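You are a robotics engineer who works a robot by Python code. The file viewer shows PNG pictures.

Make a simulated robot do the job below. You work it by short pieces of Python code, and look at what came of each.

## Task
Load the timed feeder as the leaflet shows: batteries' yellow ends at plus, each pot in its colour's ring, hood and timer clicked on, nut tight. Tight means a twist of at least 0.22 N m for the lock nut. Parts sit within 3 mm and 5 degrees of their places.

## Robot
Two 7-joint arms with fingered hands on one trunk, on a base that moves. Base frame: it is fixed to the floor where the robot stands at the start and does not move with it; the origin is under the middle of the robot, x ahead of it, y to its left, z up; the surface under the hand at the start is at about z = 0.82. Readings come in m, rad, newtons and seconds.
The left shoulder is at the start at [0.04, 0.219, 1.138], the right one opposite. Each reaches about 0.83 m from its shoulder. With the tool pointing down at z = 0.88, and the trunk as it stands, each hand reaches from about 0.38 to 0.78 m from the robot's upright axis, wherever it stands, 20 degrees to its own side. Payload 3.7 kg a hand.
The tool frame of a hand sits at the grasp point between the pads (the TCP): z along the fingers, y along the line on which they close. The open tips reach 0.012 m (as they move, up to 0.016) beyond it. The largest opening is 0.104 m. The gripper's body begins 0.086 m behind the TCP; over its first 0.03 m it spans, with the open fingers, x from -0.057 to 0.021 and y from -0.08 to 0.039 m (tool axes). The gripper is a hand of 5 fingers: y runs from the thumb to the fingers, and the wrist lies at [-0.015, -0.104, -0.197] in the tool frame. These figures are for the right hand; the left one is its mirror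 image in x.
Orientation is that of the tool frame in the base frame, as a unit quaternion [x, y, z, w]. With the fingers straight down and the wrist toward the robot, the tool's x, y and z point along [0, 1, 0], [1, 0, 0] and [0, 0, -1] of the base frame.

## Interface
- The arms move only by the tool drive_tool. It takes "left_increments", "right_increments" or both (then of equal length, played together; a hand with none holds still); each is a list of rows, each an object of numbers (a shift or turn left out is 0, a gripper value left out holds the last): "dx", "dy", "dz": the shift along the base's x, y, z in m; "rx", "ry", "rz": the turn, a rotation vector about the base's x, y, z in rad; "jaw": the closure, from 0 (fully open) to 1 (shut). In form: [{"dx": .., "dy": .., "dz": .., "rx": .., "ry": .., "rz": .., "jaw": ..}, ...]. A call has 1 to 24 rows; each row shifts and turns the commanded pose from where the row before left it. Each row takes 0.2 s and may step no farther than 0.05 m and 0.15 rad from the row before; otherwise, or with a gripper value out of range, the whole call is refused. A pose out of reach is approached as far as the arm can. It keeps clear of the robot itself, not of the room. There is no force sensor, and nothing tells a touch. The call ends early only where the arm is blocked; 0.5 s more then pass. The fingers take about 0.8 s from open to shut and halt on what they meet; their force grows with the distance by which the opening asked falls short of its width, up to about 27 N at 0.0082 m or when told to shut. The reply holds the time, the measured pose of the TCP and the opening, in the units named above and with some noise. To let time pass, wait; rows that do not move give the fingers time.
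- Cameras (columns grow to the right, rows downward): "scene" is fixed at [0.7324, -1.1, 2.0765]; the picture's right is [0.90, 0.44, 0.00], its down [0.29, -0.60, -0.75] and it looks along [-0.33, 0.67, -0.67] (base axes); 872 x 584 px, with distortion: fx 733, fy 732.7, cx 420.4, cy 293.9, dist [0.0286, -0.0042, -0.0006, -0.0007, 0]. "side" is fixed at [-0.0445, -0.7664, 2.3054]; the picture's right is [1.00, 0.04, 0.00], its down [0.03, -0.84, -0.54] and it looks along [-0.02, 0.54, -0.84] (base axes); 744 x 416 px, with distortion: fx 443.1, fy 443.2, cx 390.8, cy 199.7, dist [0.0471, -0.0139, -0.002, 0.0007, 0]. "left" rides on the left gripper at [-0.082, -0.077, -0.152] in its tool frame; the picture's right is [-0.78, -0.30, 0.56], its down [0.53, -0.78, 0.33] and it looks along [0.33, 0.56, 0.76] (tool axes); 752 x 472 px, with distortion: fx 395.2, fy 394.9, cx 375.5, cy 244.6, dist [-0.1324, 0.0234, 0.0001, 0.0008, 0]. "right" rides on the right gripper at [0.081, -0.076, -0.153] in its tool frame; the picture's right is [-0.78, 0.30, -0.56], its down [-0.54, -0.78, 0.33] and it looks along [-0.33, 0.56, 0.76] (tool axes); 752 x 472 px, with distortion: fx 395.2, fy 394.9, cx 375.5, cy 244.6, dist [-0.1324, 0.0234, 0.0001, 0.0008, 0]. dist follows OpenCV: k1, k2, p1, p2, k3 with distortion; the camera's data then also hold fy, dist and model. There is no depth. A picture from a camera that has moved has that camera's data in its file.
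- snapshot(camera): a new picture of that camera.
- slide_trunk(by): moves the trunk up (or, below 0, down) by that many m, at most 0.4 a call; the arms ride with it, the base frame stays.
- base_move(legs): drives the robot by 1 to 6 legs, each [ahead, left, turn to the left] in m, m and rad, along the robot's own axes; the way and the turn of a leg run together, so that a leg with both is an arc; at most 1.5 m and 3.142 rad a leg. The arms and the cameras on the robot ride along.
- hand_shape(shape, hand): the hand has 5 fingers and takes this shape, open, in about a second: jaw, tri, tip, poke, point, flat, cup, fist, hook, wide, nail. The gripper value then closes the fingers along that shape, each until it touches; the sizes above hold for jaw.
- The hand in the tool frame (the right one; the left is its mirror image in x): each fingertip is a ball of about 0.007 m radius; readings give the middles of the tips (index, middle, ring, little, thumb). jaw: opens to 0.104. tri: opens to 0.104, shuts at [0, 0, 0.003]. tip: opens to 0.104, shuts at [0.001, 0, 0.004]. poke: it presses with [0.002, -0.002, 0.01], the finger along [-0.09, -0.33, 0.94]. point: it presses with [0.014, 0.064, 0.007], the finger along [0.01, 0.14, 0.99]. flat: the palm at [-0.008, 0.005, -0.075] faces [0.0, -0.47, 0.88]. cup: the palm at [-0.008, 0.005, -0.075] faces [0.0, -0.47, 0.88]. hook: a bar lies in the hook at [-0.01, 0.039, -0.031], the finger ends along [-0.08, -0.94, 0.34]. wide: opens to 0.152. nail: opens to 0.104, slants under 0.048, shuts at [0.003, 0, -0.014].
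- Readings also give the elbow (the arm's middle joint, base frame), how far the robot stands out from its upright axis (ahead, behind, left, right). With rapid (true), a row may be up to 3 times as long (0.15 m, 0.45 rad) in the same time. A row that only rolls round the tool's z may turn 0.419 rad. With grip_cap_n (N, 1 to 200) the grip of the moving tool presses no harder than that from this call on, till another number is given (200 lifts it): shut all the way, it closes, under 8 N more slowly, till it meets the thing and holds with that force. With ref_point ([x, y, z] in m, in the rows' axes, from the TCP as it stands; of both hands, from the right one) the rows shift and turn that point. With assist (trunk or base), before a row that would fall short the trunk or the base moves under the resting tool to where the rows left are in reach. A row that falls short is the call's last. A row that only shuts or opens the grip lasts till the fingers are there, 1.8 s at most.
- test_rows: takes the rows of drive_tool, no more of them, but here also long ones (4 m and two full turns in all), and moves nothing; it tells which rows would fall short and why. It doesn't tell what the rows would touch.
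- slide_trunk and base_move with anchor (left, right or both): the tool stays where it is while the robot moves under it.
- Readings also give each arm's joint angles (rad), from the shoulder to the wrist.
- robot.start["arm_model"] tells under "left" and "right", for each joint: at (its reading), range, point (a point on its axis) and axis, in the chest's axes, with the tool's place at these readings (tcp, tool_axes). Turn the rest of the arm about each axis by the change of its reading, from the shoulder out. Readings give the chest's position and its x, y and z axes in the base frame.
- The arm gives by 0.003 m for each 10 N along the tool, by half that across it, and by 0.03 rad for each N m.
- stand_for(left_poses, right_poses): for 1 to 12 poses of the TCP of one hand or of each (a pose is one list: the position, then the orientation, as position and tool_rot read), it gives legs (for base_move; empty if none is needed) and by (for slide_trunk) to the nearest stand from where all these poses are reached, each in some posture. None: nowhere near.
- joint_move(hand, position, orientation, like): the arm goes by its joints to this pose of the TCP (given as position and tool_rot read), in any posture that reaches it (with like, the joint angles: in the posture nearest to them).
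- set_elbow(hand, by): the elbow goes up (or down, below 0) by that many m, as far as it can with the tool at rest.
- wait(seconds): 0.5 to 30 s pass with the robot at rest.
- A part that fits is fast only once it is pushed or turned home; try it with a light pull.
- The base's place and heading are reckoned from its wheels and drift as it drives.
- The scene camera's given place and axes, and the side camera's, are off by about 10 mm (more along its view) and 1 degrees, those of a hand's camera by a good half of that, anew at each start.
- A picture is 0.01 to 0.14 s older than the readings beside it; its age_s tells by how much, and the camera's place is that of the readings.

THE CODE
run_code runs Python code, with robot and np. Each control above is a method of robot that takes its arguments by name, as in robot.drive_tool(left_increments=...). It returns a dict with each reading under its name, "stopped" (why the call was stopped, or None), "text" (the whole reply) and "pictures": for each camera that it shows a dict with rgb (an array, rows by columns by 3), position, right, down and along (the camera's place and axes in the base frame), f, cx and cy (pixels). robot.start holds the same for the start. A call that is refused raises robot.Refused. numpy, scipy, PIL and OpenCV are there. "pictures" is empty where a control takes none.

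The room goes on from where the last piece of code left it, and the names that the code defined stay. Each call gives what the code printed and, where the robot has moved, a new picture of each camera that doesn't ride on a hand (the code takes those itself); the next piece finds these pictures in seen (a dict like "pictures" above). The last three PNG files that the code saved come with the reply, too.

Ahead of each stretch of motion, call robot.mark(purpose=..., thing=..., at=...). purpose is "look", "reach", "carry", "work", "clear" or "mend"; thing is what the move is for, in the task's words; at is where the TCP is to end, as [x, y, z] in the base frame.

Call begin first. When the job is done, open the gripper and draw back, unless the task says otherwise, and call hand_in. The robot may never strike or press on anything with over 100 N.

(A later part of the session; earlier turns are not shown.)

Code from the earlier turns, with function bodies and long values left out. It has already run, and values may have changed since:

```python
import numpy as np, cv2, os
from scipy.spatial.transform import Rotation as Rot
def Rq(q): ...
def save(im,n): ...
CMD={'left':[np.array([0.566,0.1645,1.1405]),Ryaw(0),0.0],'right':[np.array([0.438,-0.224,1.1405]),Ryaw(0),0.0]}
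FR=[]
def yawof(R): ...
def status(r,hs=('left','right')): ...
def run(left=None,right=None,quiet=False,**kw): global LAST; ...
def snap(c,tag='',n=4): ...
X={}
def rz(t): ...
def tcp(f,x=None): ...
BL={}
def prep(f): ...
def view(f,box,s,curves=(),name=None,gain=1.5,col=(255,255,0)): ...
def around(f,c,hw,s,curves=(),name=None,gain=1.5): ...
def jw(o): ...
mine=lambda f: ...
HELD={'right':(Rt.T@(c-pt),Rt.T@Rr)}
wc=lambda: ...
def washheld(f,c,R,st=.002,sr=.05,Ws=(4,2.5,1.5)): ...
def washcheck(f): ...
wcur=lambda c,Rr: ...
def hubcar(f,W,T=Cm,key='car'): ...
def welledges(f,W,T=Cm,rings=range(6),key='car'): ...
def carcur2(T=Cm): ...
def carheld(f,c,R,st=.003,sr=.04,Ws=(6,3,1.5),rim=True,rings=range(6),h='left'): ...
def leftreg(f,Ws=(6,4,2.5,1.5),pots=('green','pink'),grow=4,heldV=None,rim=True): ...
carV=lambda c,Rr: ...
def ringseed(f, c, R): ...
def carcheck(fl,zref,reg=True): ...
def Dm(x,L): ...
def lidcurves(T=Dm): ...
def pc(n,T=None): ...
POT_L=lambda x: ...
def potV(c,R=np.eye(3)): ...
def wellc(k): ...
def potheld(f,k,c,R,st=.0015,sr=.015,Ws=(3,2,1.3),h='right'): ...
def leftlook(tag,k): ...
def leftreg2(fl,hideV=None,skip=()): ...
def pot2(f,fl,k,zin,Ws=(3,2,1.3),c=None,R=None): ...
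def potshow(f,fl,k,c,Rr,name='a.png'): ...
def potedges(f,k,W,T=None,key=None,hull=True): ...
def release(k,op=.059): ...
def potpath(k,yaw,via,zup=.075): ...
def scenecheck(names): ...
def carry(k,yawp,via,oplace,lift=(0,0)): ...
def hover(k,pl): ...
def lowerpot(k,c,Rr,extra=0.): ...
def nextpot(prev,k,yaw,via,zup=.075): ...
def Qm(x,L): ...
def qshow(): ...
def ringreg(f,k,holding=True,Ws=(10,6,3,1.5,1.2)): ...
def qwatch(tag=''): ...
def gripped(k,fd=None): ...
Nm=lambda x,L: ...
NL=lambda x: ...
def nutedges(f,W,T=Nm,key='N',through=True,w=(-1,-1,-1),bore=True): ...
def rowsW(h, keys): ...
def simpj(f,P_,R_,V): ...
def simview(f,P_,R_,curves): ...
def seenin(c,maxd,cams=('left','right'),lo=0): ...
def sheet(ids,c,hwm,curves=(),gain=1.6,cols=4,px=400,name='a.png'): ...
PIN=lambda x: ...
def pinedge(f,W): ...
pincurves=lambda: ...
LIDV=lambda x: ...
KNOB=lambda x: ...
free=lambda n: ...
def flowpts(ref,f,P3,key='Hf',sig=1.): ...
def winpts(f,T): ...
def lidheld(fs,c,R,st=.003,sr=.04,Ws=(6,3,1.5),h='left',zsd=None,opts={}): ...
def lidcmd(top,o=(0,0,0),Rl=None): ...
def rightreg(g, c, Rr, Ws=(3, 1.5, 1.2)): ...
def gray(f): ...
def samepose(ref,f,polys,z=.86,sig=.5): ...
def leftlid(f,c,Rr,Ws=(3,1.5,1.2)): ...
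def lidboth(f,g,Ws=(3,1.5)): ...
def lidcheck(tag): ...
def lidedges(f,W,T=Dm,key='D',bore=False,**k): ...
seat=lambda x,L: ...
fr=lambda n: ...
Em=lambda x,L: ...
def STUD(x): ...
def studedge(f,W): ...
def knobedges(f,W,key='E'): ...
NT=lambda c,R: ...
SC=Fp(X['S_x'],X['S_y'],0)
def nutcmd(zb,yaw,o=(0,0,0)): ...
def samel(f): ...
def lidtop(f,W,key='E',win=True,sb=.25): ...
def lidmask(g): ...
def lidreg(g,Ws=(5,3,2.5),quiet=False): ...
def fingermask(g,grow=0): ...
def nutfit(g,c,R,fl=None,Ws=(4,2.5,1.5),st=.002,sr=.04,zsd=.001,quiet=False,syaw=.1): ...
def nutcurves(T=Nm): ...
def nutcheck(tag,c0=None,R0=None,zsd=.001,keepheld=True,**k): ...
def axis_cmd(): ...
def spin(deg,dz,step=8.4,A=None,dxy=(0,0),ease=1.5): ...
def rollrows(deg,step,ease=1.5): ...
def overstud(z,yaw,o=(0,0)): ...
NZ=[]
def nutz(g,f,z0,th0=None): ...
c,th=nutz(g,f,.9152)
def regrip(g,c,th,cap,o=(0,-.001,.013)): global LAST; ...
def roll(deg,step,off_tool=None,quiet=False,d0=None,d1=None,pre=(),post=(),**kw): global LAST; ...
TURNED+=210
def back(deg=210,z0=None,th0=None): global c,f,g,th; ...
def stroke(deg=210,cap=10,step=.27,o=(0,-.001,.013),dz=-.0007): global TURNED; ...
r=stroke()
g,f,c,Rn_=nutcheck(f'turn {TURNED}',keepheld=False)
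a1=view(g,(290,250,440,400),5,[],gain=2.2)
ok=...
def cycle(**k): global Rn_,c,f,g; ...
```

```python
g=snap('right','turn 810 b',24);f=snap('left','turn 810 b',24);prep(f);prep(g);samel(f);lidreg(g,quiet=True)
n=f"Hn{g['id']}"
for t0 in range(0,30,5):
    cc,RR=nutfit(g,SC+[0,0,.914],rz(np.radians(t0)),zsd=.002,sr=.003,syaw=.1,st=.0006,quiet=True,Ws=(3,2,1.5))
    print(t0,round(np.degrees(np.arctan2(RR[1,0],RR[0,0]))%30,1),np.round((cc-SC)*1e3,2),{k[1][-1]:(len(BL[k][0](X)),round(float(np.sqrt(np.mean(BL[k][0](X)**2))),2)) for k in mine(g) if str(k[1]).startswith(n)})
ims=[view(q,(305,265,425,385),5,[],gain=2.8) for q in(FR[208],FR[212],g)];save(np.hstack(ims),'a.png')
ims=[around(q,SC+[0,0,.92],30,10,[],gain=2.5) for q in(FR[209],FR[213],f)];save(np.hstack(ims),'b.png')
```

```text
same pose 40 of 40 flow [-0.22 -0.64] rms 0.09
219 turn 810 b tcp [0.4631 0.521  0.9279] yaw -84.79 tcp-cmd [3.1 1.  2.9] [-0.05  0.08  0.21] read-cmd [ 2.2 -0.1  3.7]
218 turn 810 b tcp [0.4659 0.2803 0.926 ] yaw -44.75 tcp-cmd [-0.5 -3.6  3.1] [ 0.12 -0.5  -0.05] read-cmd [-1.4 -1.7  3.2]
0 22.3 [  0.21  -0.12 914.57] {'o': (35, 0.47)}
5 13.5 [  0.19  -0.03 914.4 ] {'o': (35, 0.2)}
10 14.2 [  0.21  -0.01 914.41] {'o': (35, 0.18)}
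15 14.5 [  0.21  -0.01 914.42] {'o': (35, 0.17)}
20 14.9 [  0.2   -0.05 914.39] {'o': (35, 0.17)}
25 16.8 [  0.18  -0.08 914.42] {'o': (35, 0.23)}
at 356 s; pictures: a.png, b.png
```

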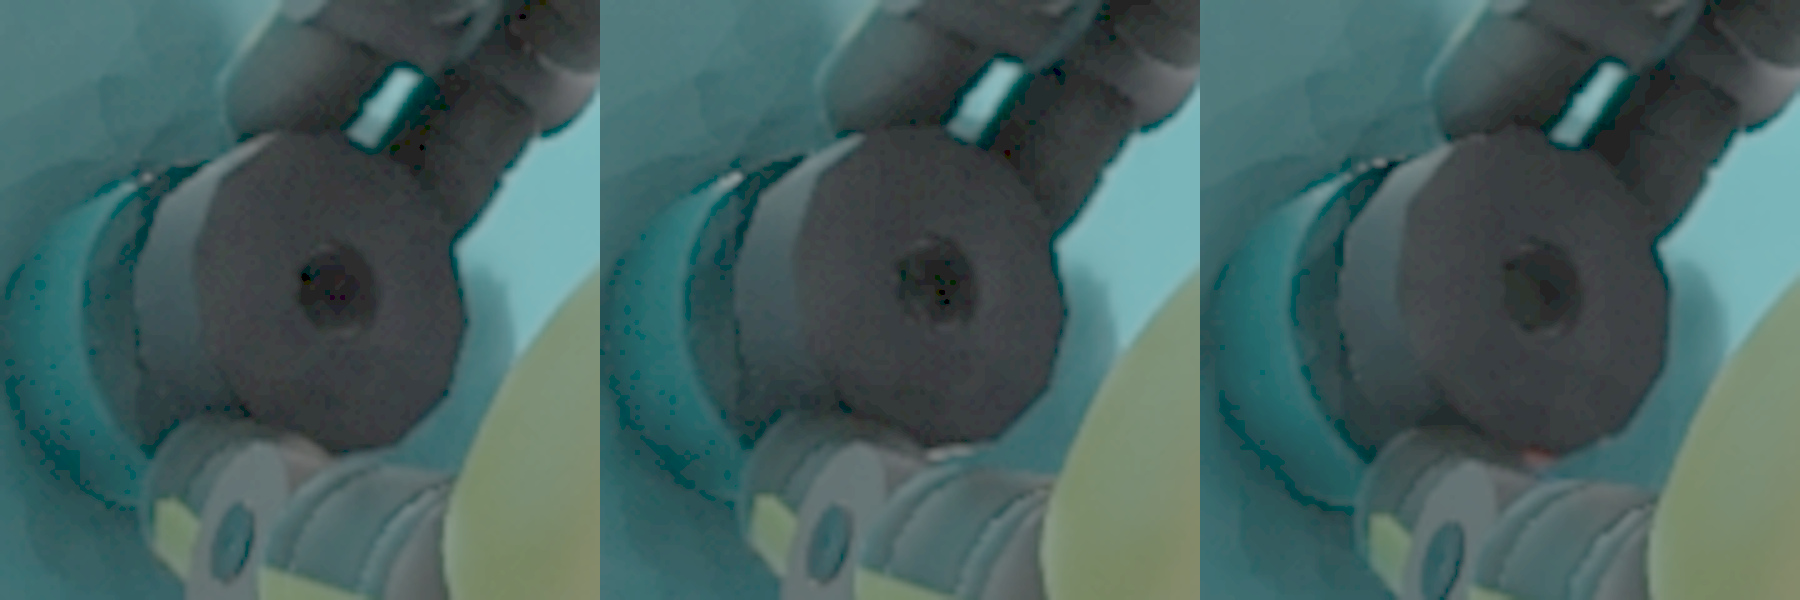

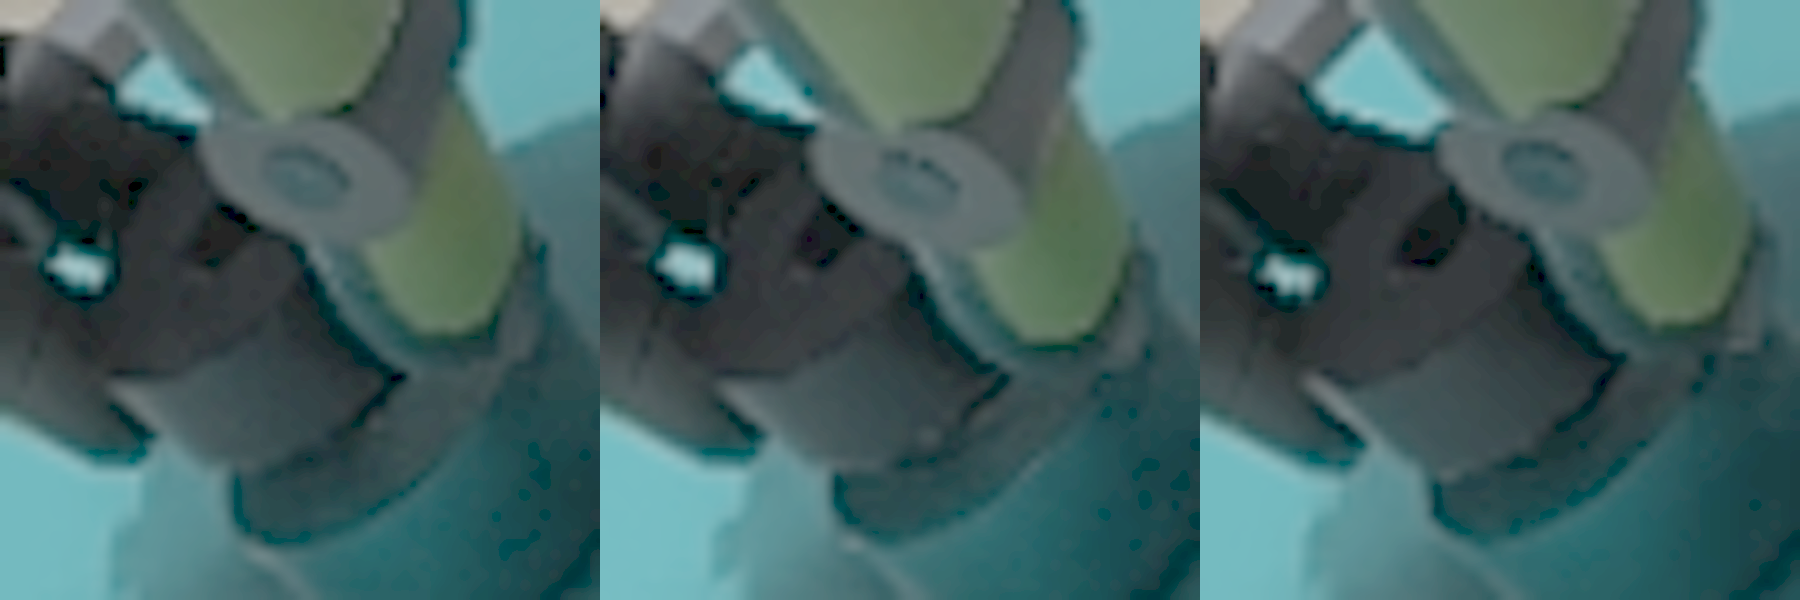

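```python
def nutdir(g,z0=.9143,pr=True):
    n=f"Hn{g['id']}";best=None
    for t0 in range(0,30,5):
        cc,RR=nutfit(g,SC+[0,0,z0],rz(np.radians(t0)),zsd=.002,sr=.003,syaw=.3,st=.0006,quiet=True,Ws=(3,2,1.5,1.5))
        res=np.concatenate([BL[k][0](X) for k in mine(g) if str(k[1]).startswith(n)]);cost=np.mean(res**2)/len(res)
        if best is None or cost<best[0]: best=(cost,cc,RR,len(res),np.sqrt(np.mean(res**2)))
    _,cc,RR,m,rms=best;t=np.degrees(np.arctan2(RR[1,0],RR[0,0]))%30
    if pr: print(g['id'],'nut dir %.1f'%t,np.round((cc-SC)*1e3,2),m,round(float(rms),2))
    return t,cc,RR
for i in(208,212,218): nutdir(FR[i],.9148)
def tighten(deg,cap,dz=0.,n=4):
    global g,f
    p0,R0,j=CMD['right'];robot.mark(purpose='work',thing='lock nut',at=[float(v) for v in p0+[0,0,dz]])
    A=p0+R0@[0,-.001,0];pl=[]
    for s in np.r_[.12,np.linspace(.12,1,n)[1:]]:
        D=rz(np.radians(-deg*s));pl.append((A+D@(p0-A)+[0,0,dz*min(1,s*4)],D@R0,1.0))
    r=run(right=pl,grip_cap_n=cap);ft=r['right_fingertips'];print([ft[k] for k in(0,1,4)])
    g=snap('right','tight',16);f=snap('left','tight',8);prep(f);prep(g);samel(f);lidreg(g,quiet=True);t,cc,RR=nutdir(g)
    a=view(g,(290,250,440,400),5,[],gain=2.5);b=view(g,(290,250,440,400),5,nutcurves(NT(cc,RR))[:2],gain=2.5);save(np.hstack([a,b]),'a.png')
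    return r
r=tighten(12,18,-.001)
```

```text
208 nut dir 0.6 [  0.01  -0.34 914.88] 33 0.21
212 nut dir 29.5 [  0.07  -0.16 914.63] 45 0.28
218 nut dir 14.2 [  0.21   0.06 914.51] 36 0.17
t 357.2 rows 4
right pos [0.4646 0.2876 0.9256] err mm [-2.1 -3.   3.7] rot err deg [-0.12 -0.4  -0.01] open 0.0225 q [1.803, 0.073, -1.894, 1.618, 1.389, -1.772, 2.473]
[[0.0093, 0.0182, 0.0041], [-0.0088, 0.0167, 0.0037], [-0.0002, -0.0217, 0.003]]
same pose 40 of 40 flow [-0.14 -0.89] rms 0.1
221 tight tcp [0.4632 0.5214 0.9279] yaw -84.79 tcp-cmd [3.2 1.4 2.9] [-0.05  0.09  0.21] read-cmd [2.5 0.1 3.4]
220 tight tcp [0.4652 0.2798 0.9257] yaw -56.72 tcp-cmd [-1.  -4.   3.8] [-0.01 -0.44 -0.02] read-cmd [-2.1 -3.   3.7]
220 nut dir 0.5 [  0.11  -0.04 914.05] 29 0.19
at 357 s; pictures: scene, side, a.png
```

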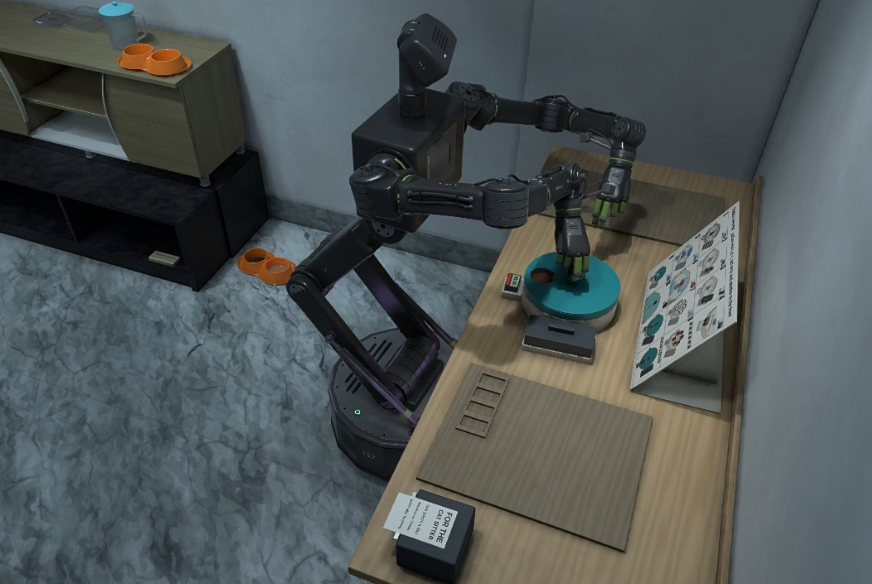

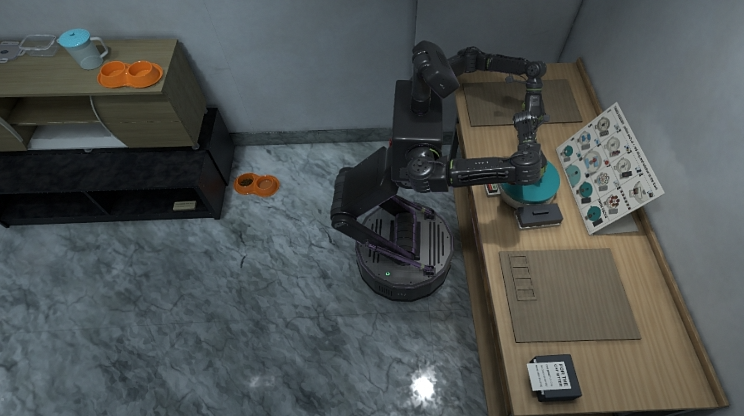

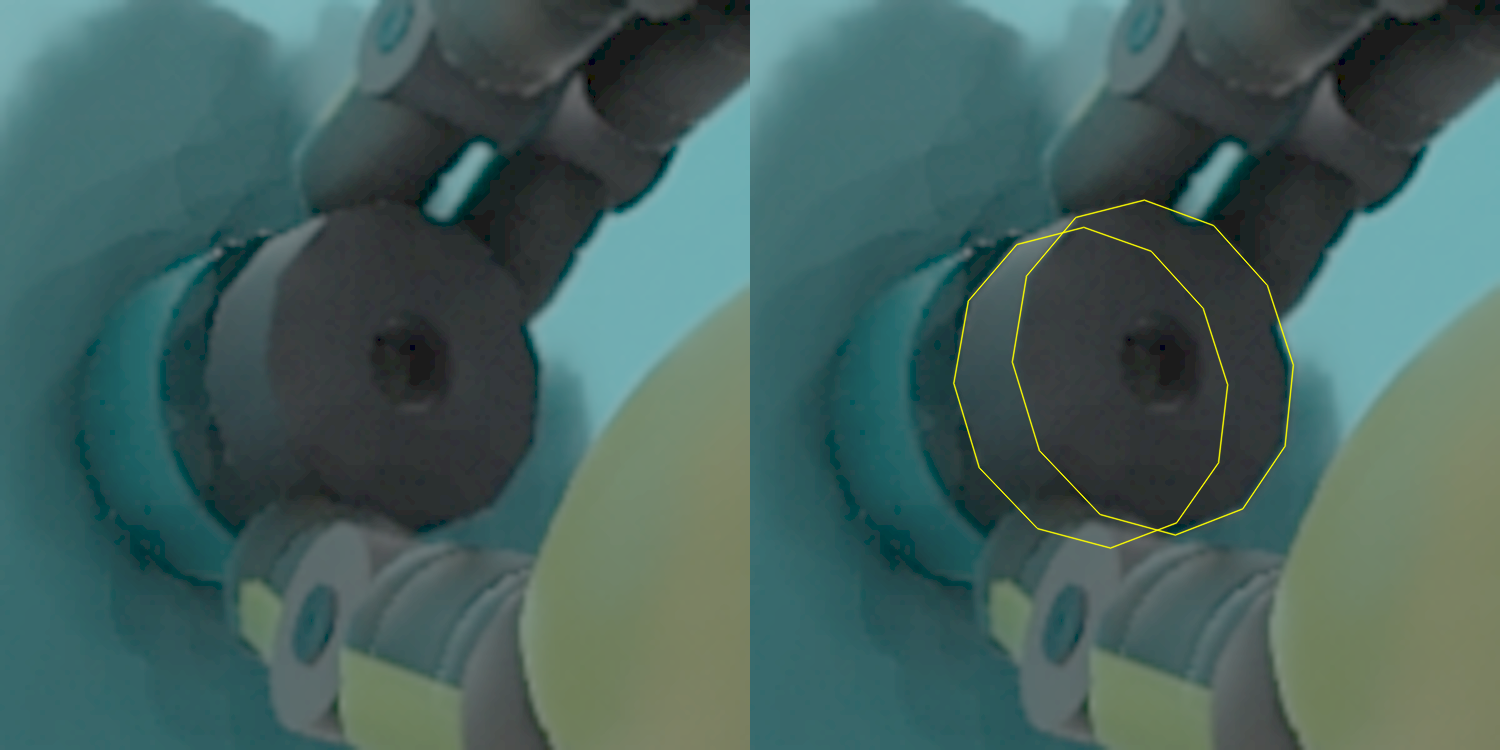

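```python
r=tighten(22,18,0,5)
```

```text
t 358.7 rows 5
right pos [0.4643 0.2878 0.9255] err mm [-2.1 -2.6  3.6] rot err deg [-0.3  -0.49  0.23] open 0.0224 q [1.799, -0.017, -1.923, 1.417, 1.587, -1.854, 2.71]
[[0.0093, 0.0182, 0.0041], [-0.0088, 0.0167, 0.0037], [-0.0002, -0.0217, 0.003]]
same pose 40 of 40 flow [ 0.21 -0.6 ] rms 0.08
223 tight tcp [0.4632 0.5212 0.9282] yaw -84.79 tcp-cmd [3.2 1.2 3.2] [-0.06  0.07  0.21] read-cmd [ 2.4 -0.   3.7]
222 tight tcp [0.4647 0.2801 0.9259] yaw -78.51 tcp-cmd [-1.1 -3.6  3.9] [-0.13 -0.6   0.19] read-cmd [-2.1 -2.6  3.6]
222 nut dir 7.8 [  0.06  -0.18 914.13] 34 0.17
at 359 s; pictures: scene, side, a.png
```

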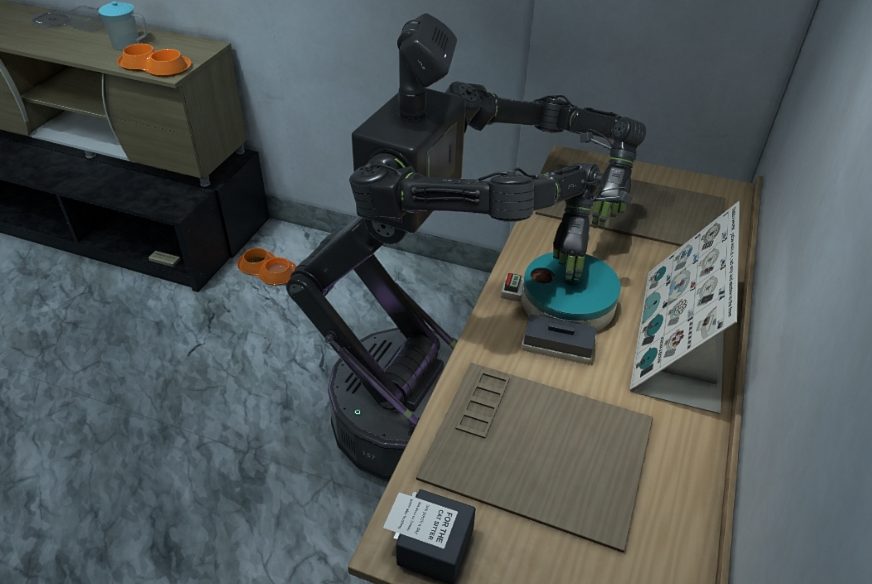

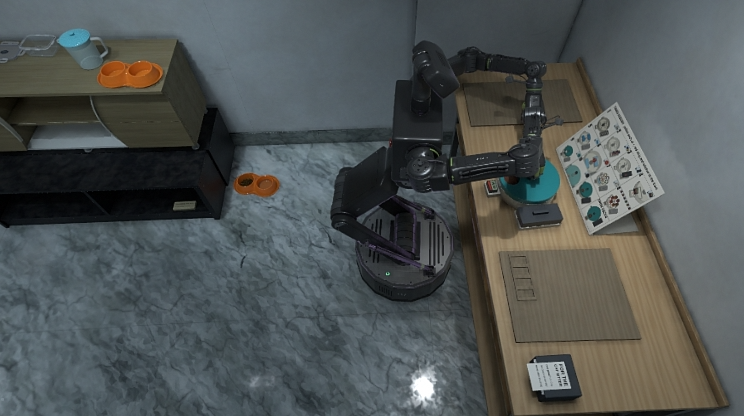

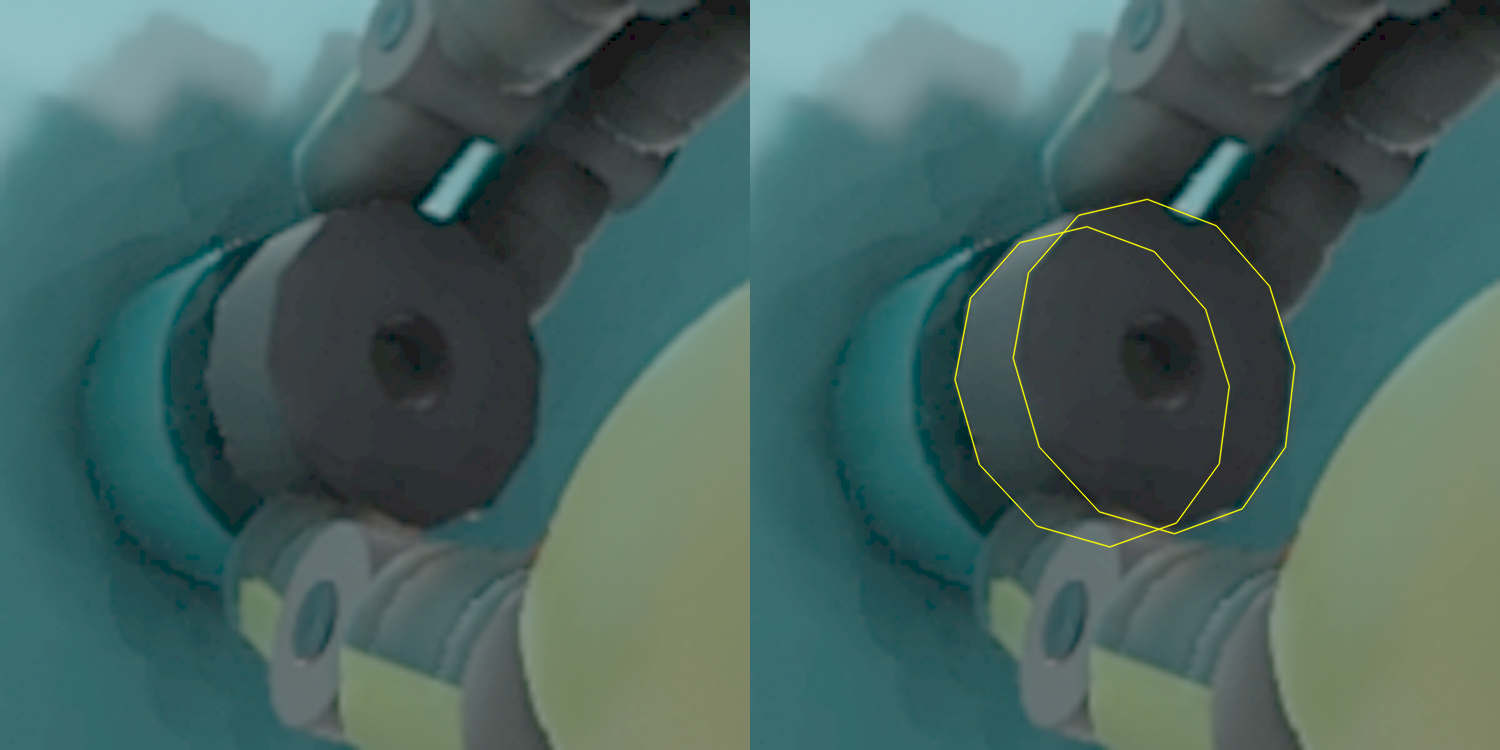

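```python
TURNED=832
robot.mark(purpose='work',thing='lock nut',at=[float(v) for v in CMD['right'][0]])
back(251,.9139,7.8);print(NZ)
```

```text
right pos [0.4637 0.2898 0.9257] err mm [-1.5 -1.7  3.8] rot err deg [-0.23  0.26 -0.34] open 0.0509 q [1.56, 0.058, -1.623, 0.864, 2.133, -1.901, -2.133]
t 363.4
same pose 40 of 40 flow [-0.08 -0.45] rms 0.08
225 back 832 tcp [0.4634 0.5208 0.928 ] yaw -84.81 tcp-cmd [3.4 0.8 3. ] [-0.05  0.09  0.19] read-cmd [ 2.7 -0.3  3.7]
224 back 832 tcp [0.4641 0.2812 0.9267] yaw 172.14 tcp-cmd [-0.6 -3.5  4.7] [-0.21  0.2  -0.16] read-cmd [-1.5 -1.7  3.8]
foot z right 915.45 left 913.89 dir 8.3 {'b': (23, 0.26), 't': (44, 0.23), 'o': (72, 0.29)}
[(180, np.float64(0.9160684349534438)), (390, np.float64(0.9153773023335581)), (600, np.float64(0.9146977669323864)), (832, np.float64(0.9146703943152065))]
at 363 s; pictures: scene, side, a.png
```

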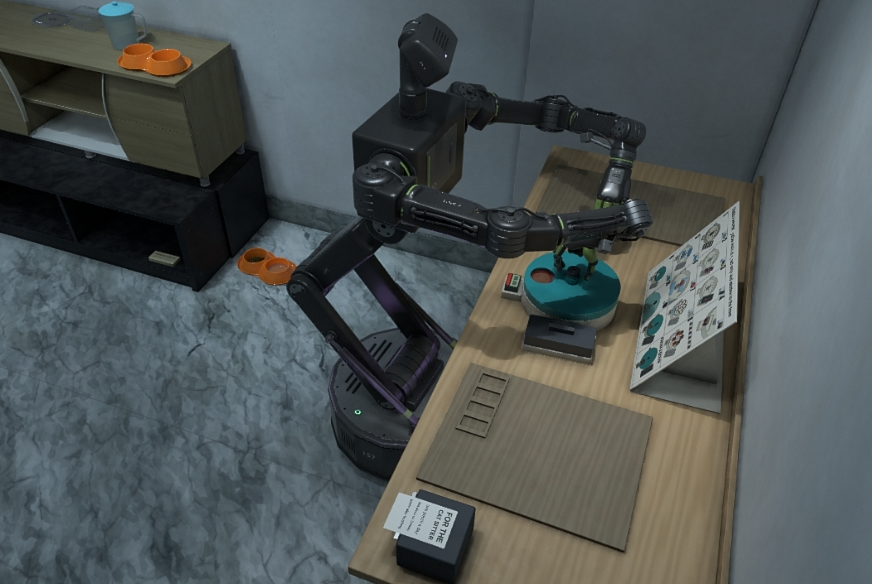

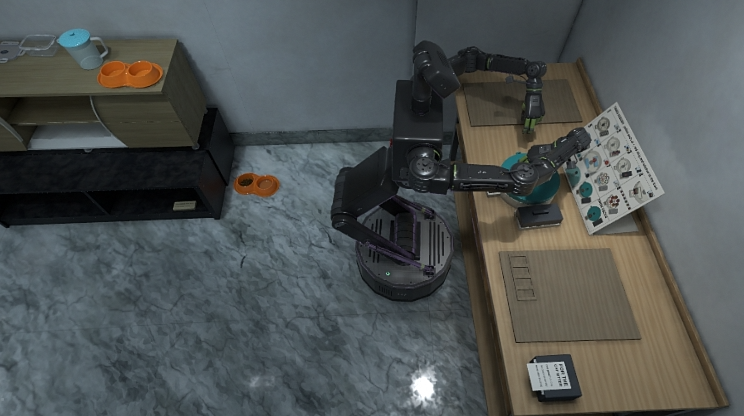

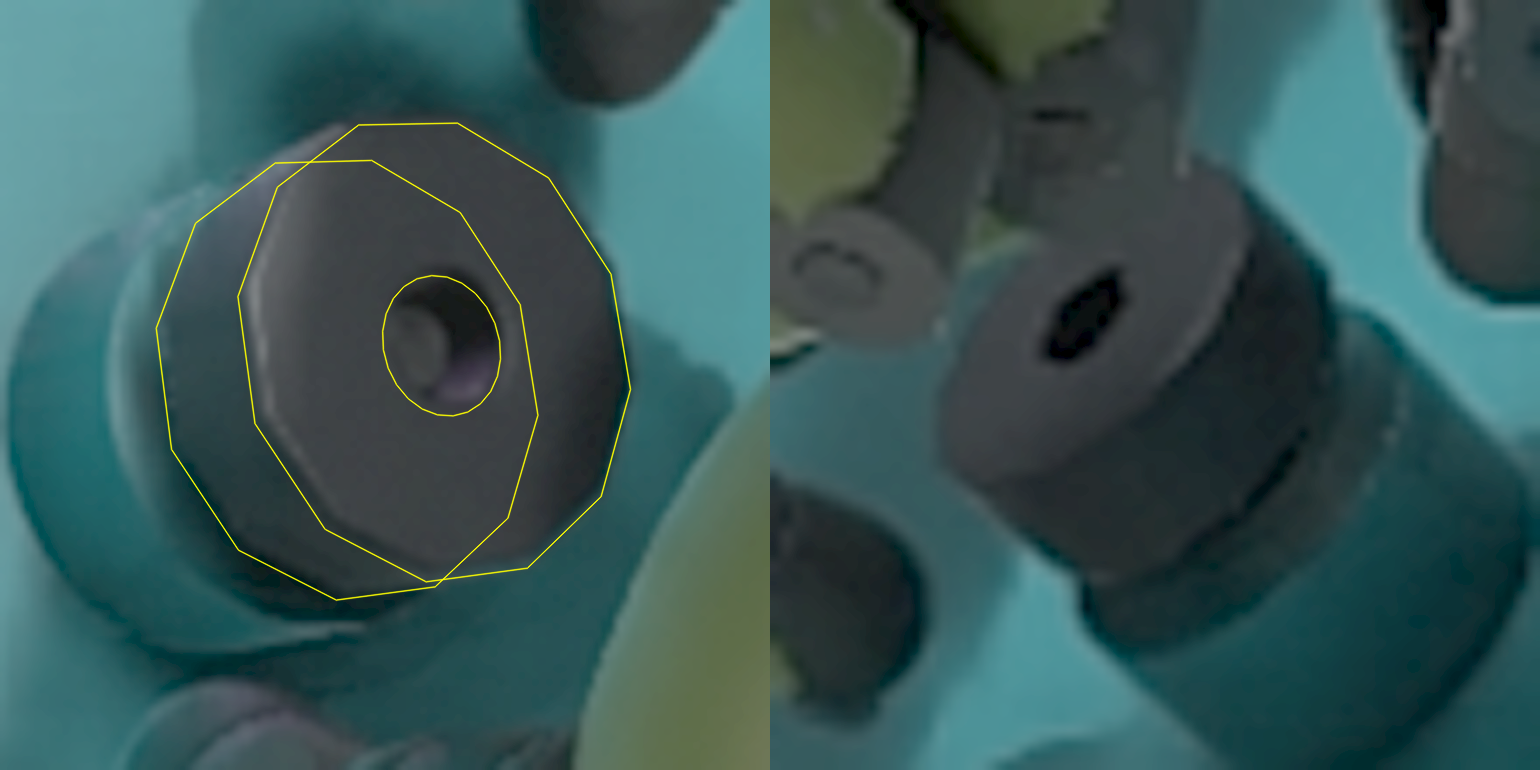

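```python
NZ[-1]=(832,.9139)
def stroke2(deg=240,cap=12,step=.27,dz=-.0008,d=None):
    global TURNED,g,f
    pt,Rt=tcp(g);p0,R0,j=CMD['right'];pre=[{'jaw':1.0}]
    if d is not None: pre=[dict(dx=float(d[0]),dy=float(d[1]),dz=float(d[2]))]+pre;CMD['right']=[p0+d,R0,j]
    rel=(th-yawof(Rt))%30
    robot.mark(purpose='work',thing='lock nut',at=[float(v) for v in CMD['right'][0]+[0,0,dz]])
    r=roll(-deg,step,(0,-.001,0),d0=np.array([0,0,dz]),pre=pre,grip_cap_n=cap);TURNED+=deg
    g=snap('right',f'turn {TURNED}',16);f=snap('left',f'turn {TURNED}',8);prep(f);prep(g);samel(f);lidreg(g,quiet=True);t,cc,RR=nutdir(g,NZ[-1][1]-.0008)
    lag=((t-yawof(tcp(g)[1])-rel)+10)%30-10;print('nut lags the hand by %.1f (mod 30)'%lag)
    a=view(g,(290,250,440,400),5,[],gain=2.5);b=view(g,(290,250,440,400),5,nutcurves(NT(cc,RR))[:2],gain=2.5);save(np.hstack([a,b]),'b.png')
    return r,t,lag
r,t_,lag=stroke2()
```

```text
t 368.9 rows 19
right pos [0.4667 0.2884 0.9253] err mm [ 0.1 -2.1  4.2] rot err deg [-0.36 -0.54 -0.32] open 0.0233 q [1.822, 0.016, -1.93, 1.513, 1.51, -1.799, 2.597]
[[0.0085, 0.0162, 0.0036], [-0.0097, 0.0168, 0.004], [-0.0009, -0.0224, 0.0027]]
same pose 40 of 40 flow [-0.24 -0.71] rms 0.09
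227 turn 1072 tcp [0.4631 0.5212 0.928 ] yaw -84.79 tcp-cmd [3.1 1.2 3. ] [-0.02  0.1   0.21] read-cmd [ 2.5 -0.3  3.6]
226 turn 1072 tcp [0.4665 0.2802 0.9247] yaw -67.98 tcp-cmd [ 0.5 -3.6  3.5] [-0.11 -0.69 -0.28] read-cmd [ 0.1 -2.1  4.2]
226 nut dir 10.3 [  0.13  -0.12 912.79] 27 0.18
nut lags the hand by 2.1 (mod 30)
at 369 s; pictures: scene, side, b.png
```

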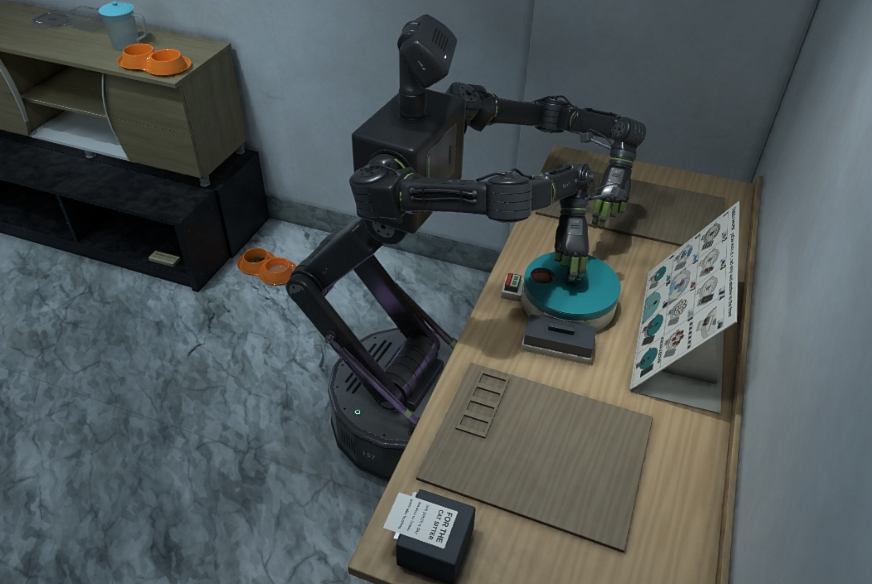

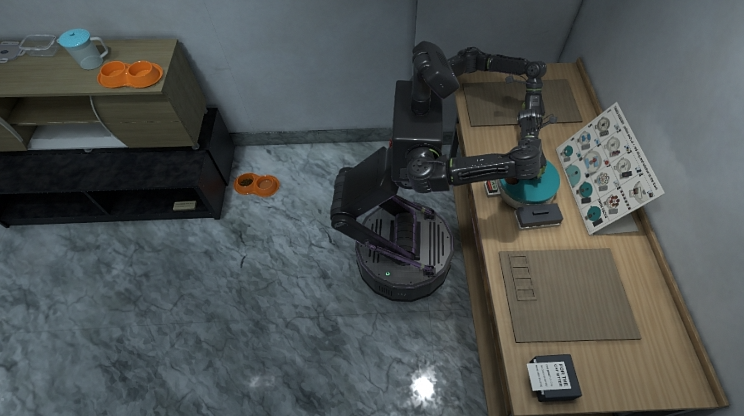

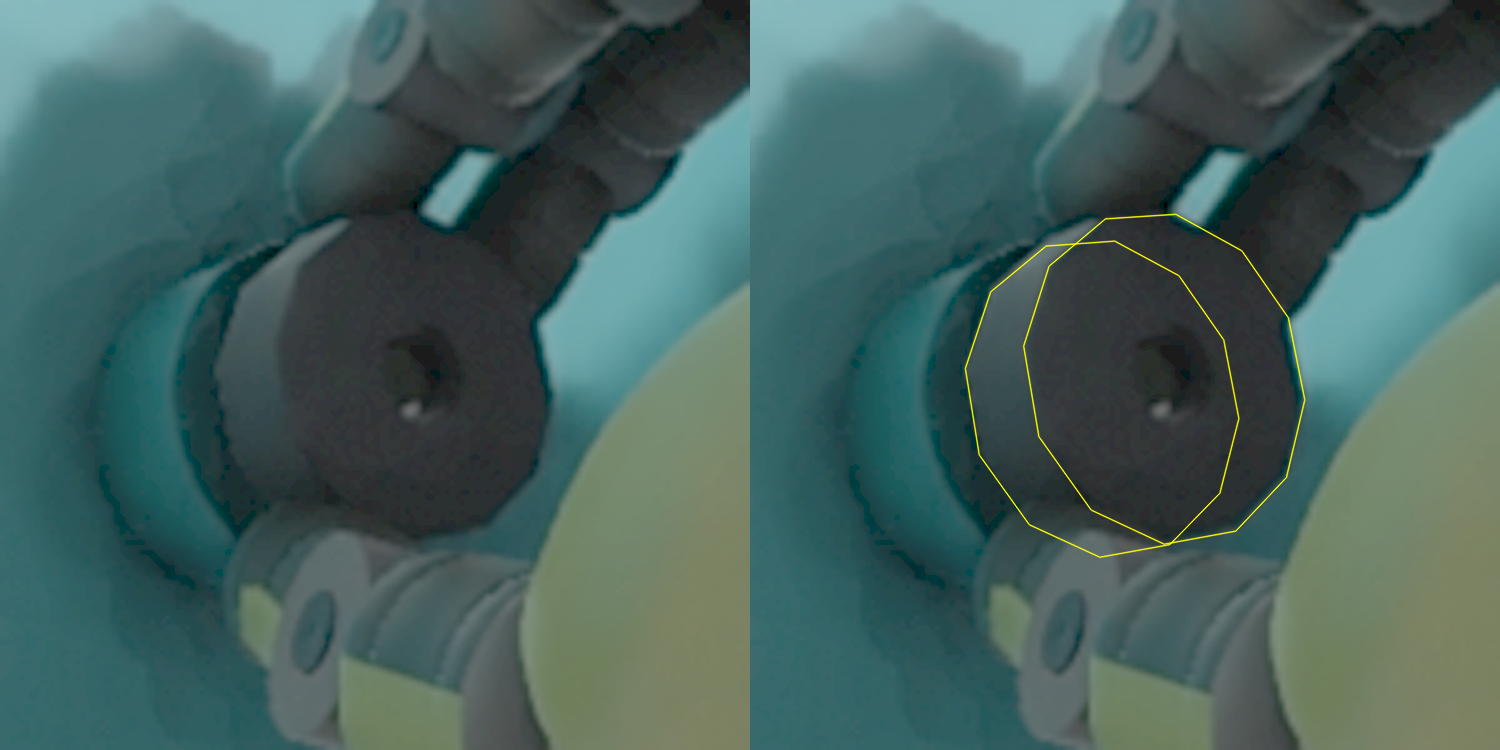

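```python
def back2(deg,t0):
    robot.mark(purpose='work',thing='lock nut',at=[float(v) for v in CMD['right'][0]])
    back(deg,NZ[-1][1]-.0008,t0);NZ[-1]=(TURNED,X[f"Hm{f['id']}_p2"]);print(NZ[-1])
back2(242,t_)
```

```text
right pos [0.4647 0.2893 0.9257] err mm [-0.5 -2.2  4.6] rot err deg [ 0.02  0.32 -0.47] open 0.05 q [1.576, 0.044, -1.67, 0.846, 2.162, -1.899, -2.178]
t 373.5
same pose 40 of 40 flow [-0.31 -0.64] rms 0.08
229 back 1072 tcp [0.4632 0.5208 0.9281] yaw -84.78 tcp-cmd [3.2 0.8 3.1] [0.   0.11 0.22] read-cmd [ 2.5 -0.6  3.7]
228 back 1072 tcp [0.4646 0.2822 0.9255] yaw 173.99 tcp-cmd [-0.1 -2.6  4.4] [-0.06  0.17 -0.32] read-cmd [-0.5 -2.2  4.6]
foot z right 913.61 left 913.01 dir 10.7 {'b': (20, 0.3), 't': (46, 0.23), 'o': (80, 0.39)}
(1072, np.float64(0.913012207362456))
at 374 s; pictures: scene, side, a.png
```

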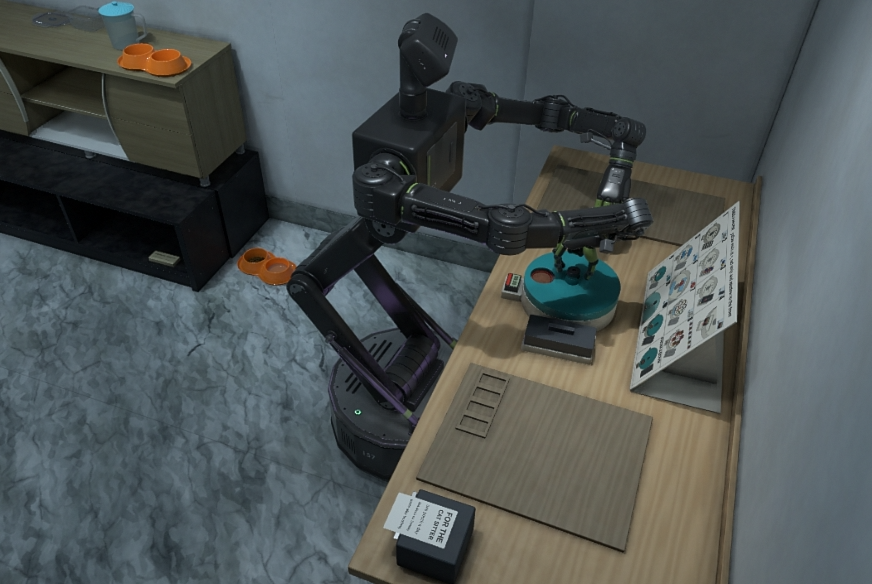

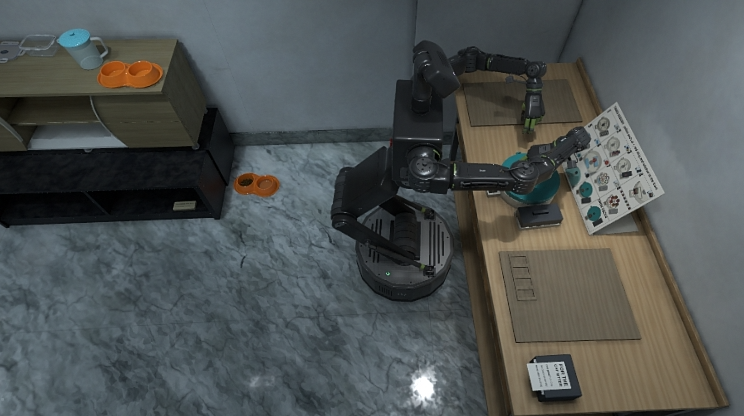

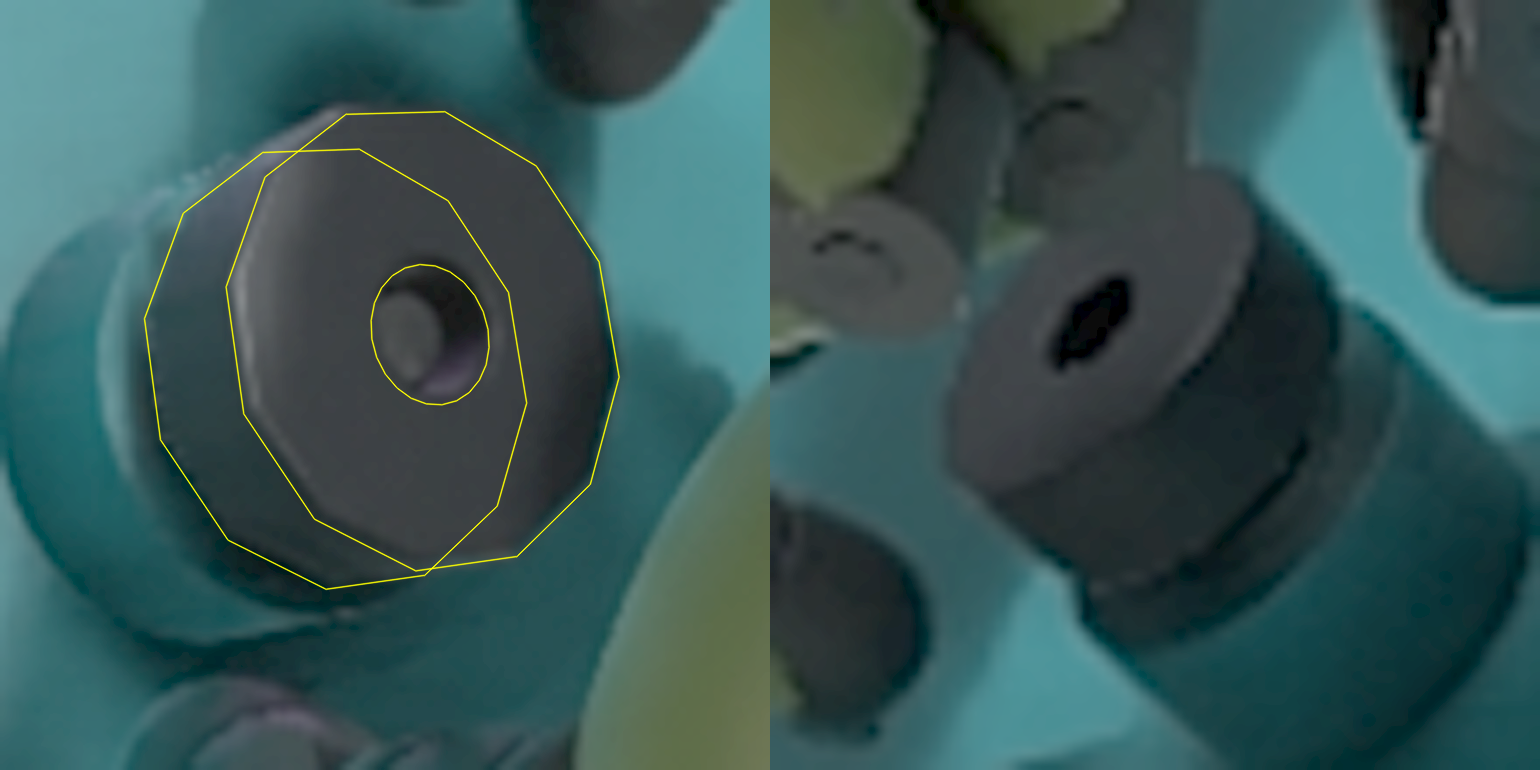

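```python
r,t_,lag=stroke2(110,12,.25,-.0004)
```

```text
t 377.6 rows 11
right pos [0.4661 0.2899 0.9241] err mm [-0.5 -2.4  3.4] rot err deg [ 0.46  0.48 -0.02] open 0.0236 q [1.901, 0.539, -2.058, 1.791, 1.805, -0.564, -0.003]
[[0.0081, 0.0168, 0.0045], [-0.0081, 0.017, 0.0032], [-0.0041, -0.0215, 0.0018]]
same pose 40 of 40 flow [-0.13 -0.46] rms 0.09
231 turn 1182 tcp [0.4636 0.5204 0.9282] yaw -84.79 tcp-cmd [3.6 0.4 3.2] [-0.01  0.11  0.21] read-cmd [ 2.8 -0.7  3.7]
230 turn 1182 tcp [0.4662 0.2821 0.9248] yaw 64.57 tcp-cmd [ 0.1 -3.5  4.1] [0.33 0.59 0.26] read-cmd [-0.5 -2.4  3.4]
230 nut dir 9.0 [ -0.19   0.33 913.57] 84 0.31
nut lags the hand by 17.7 (mod 30)
at 378 s; pictures: scene, side, b.png
```

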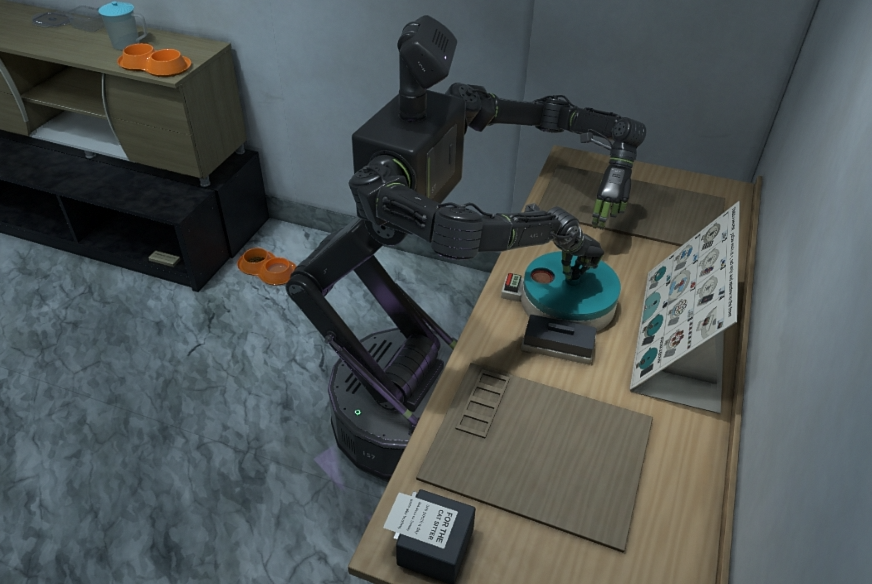

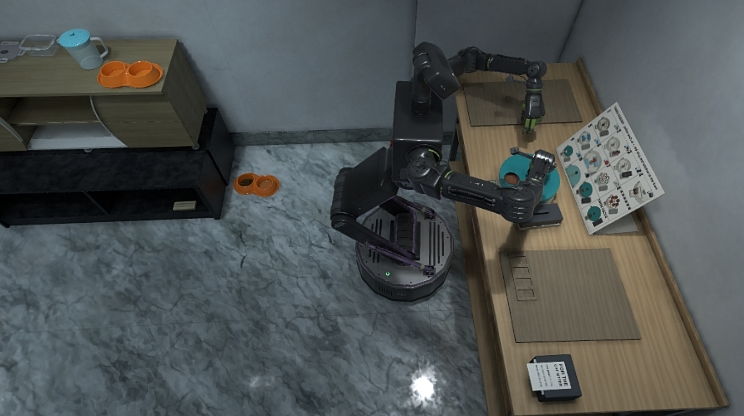

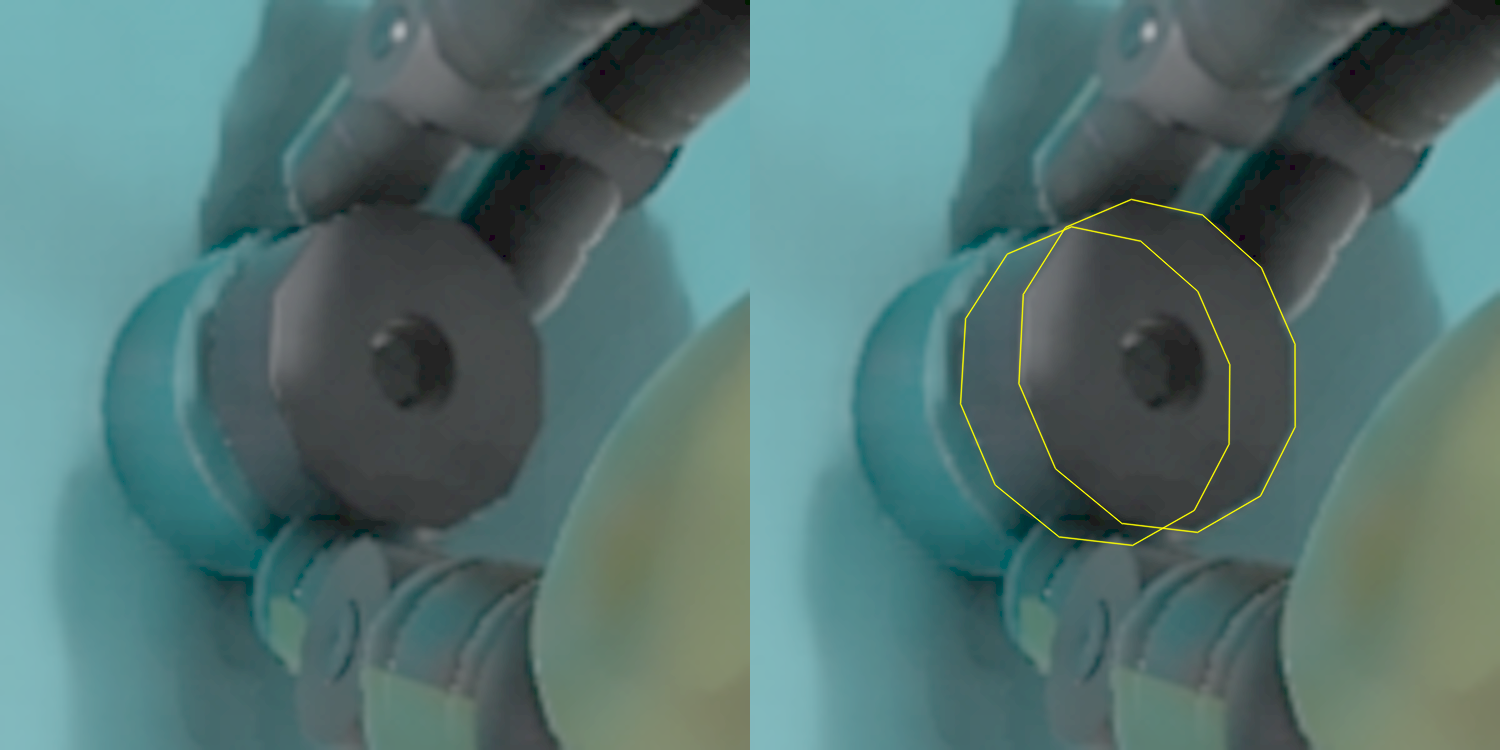

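```python
r=tighten(12,22,-.0008,4)
```

```text
t 378.8 rows 4
right pos [0.4666 0.2894 0.9244] err mm [-0.2 -2.8  4.5] rot err deg [ 0.33 -0.11  0.08] open 0.0192 q [2.002, 0.496, -2.175, 1.874, 1.508, -0.496, 0.52]
[[0.0098, 0.0159, 0.0042], [-0.0094, 0.0168, 0.0031], [-0.0041, -0.0214, 0.003]]
same pose 40 of 40 flow [-0.2  -0.55] rms 0.09
233 tight tcp [0.4634 0.5205 0.9282] yaw -84.78 tcp-cmd [3.4 0.5 3.2] [0.01 0.11 0.22] read-cmd [ 2.7 -0.8  3.7]
232 tight tcp [0.4667 0.2816 0.9249] yaw 52.58 tcp-cmd [ 0.4 -3.8  5. ] [0.36 0.   0.27] read-cmd [-0.2 -2.8  4.5]
232 nut dir 0.3 [  0.38   0.26 912.8 ] 50 0.39
at 379 s; pictures: scene, side, a.png
```

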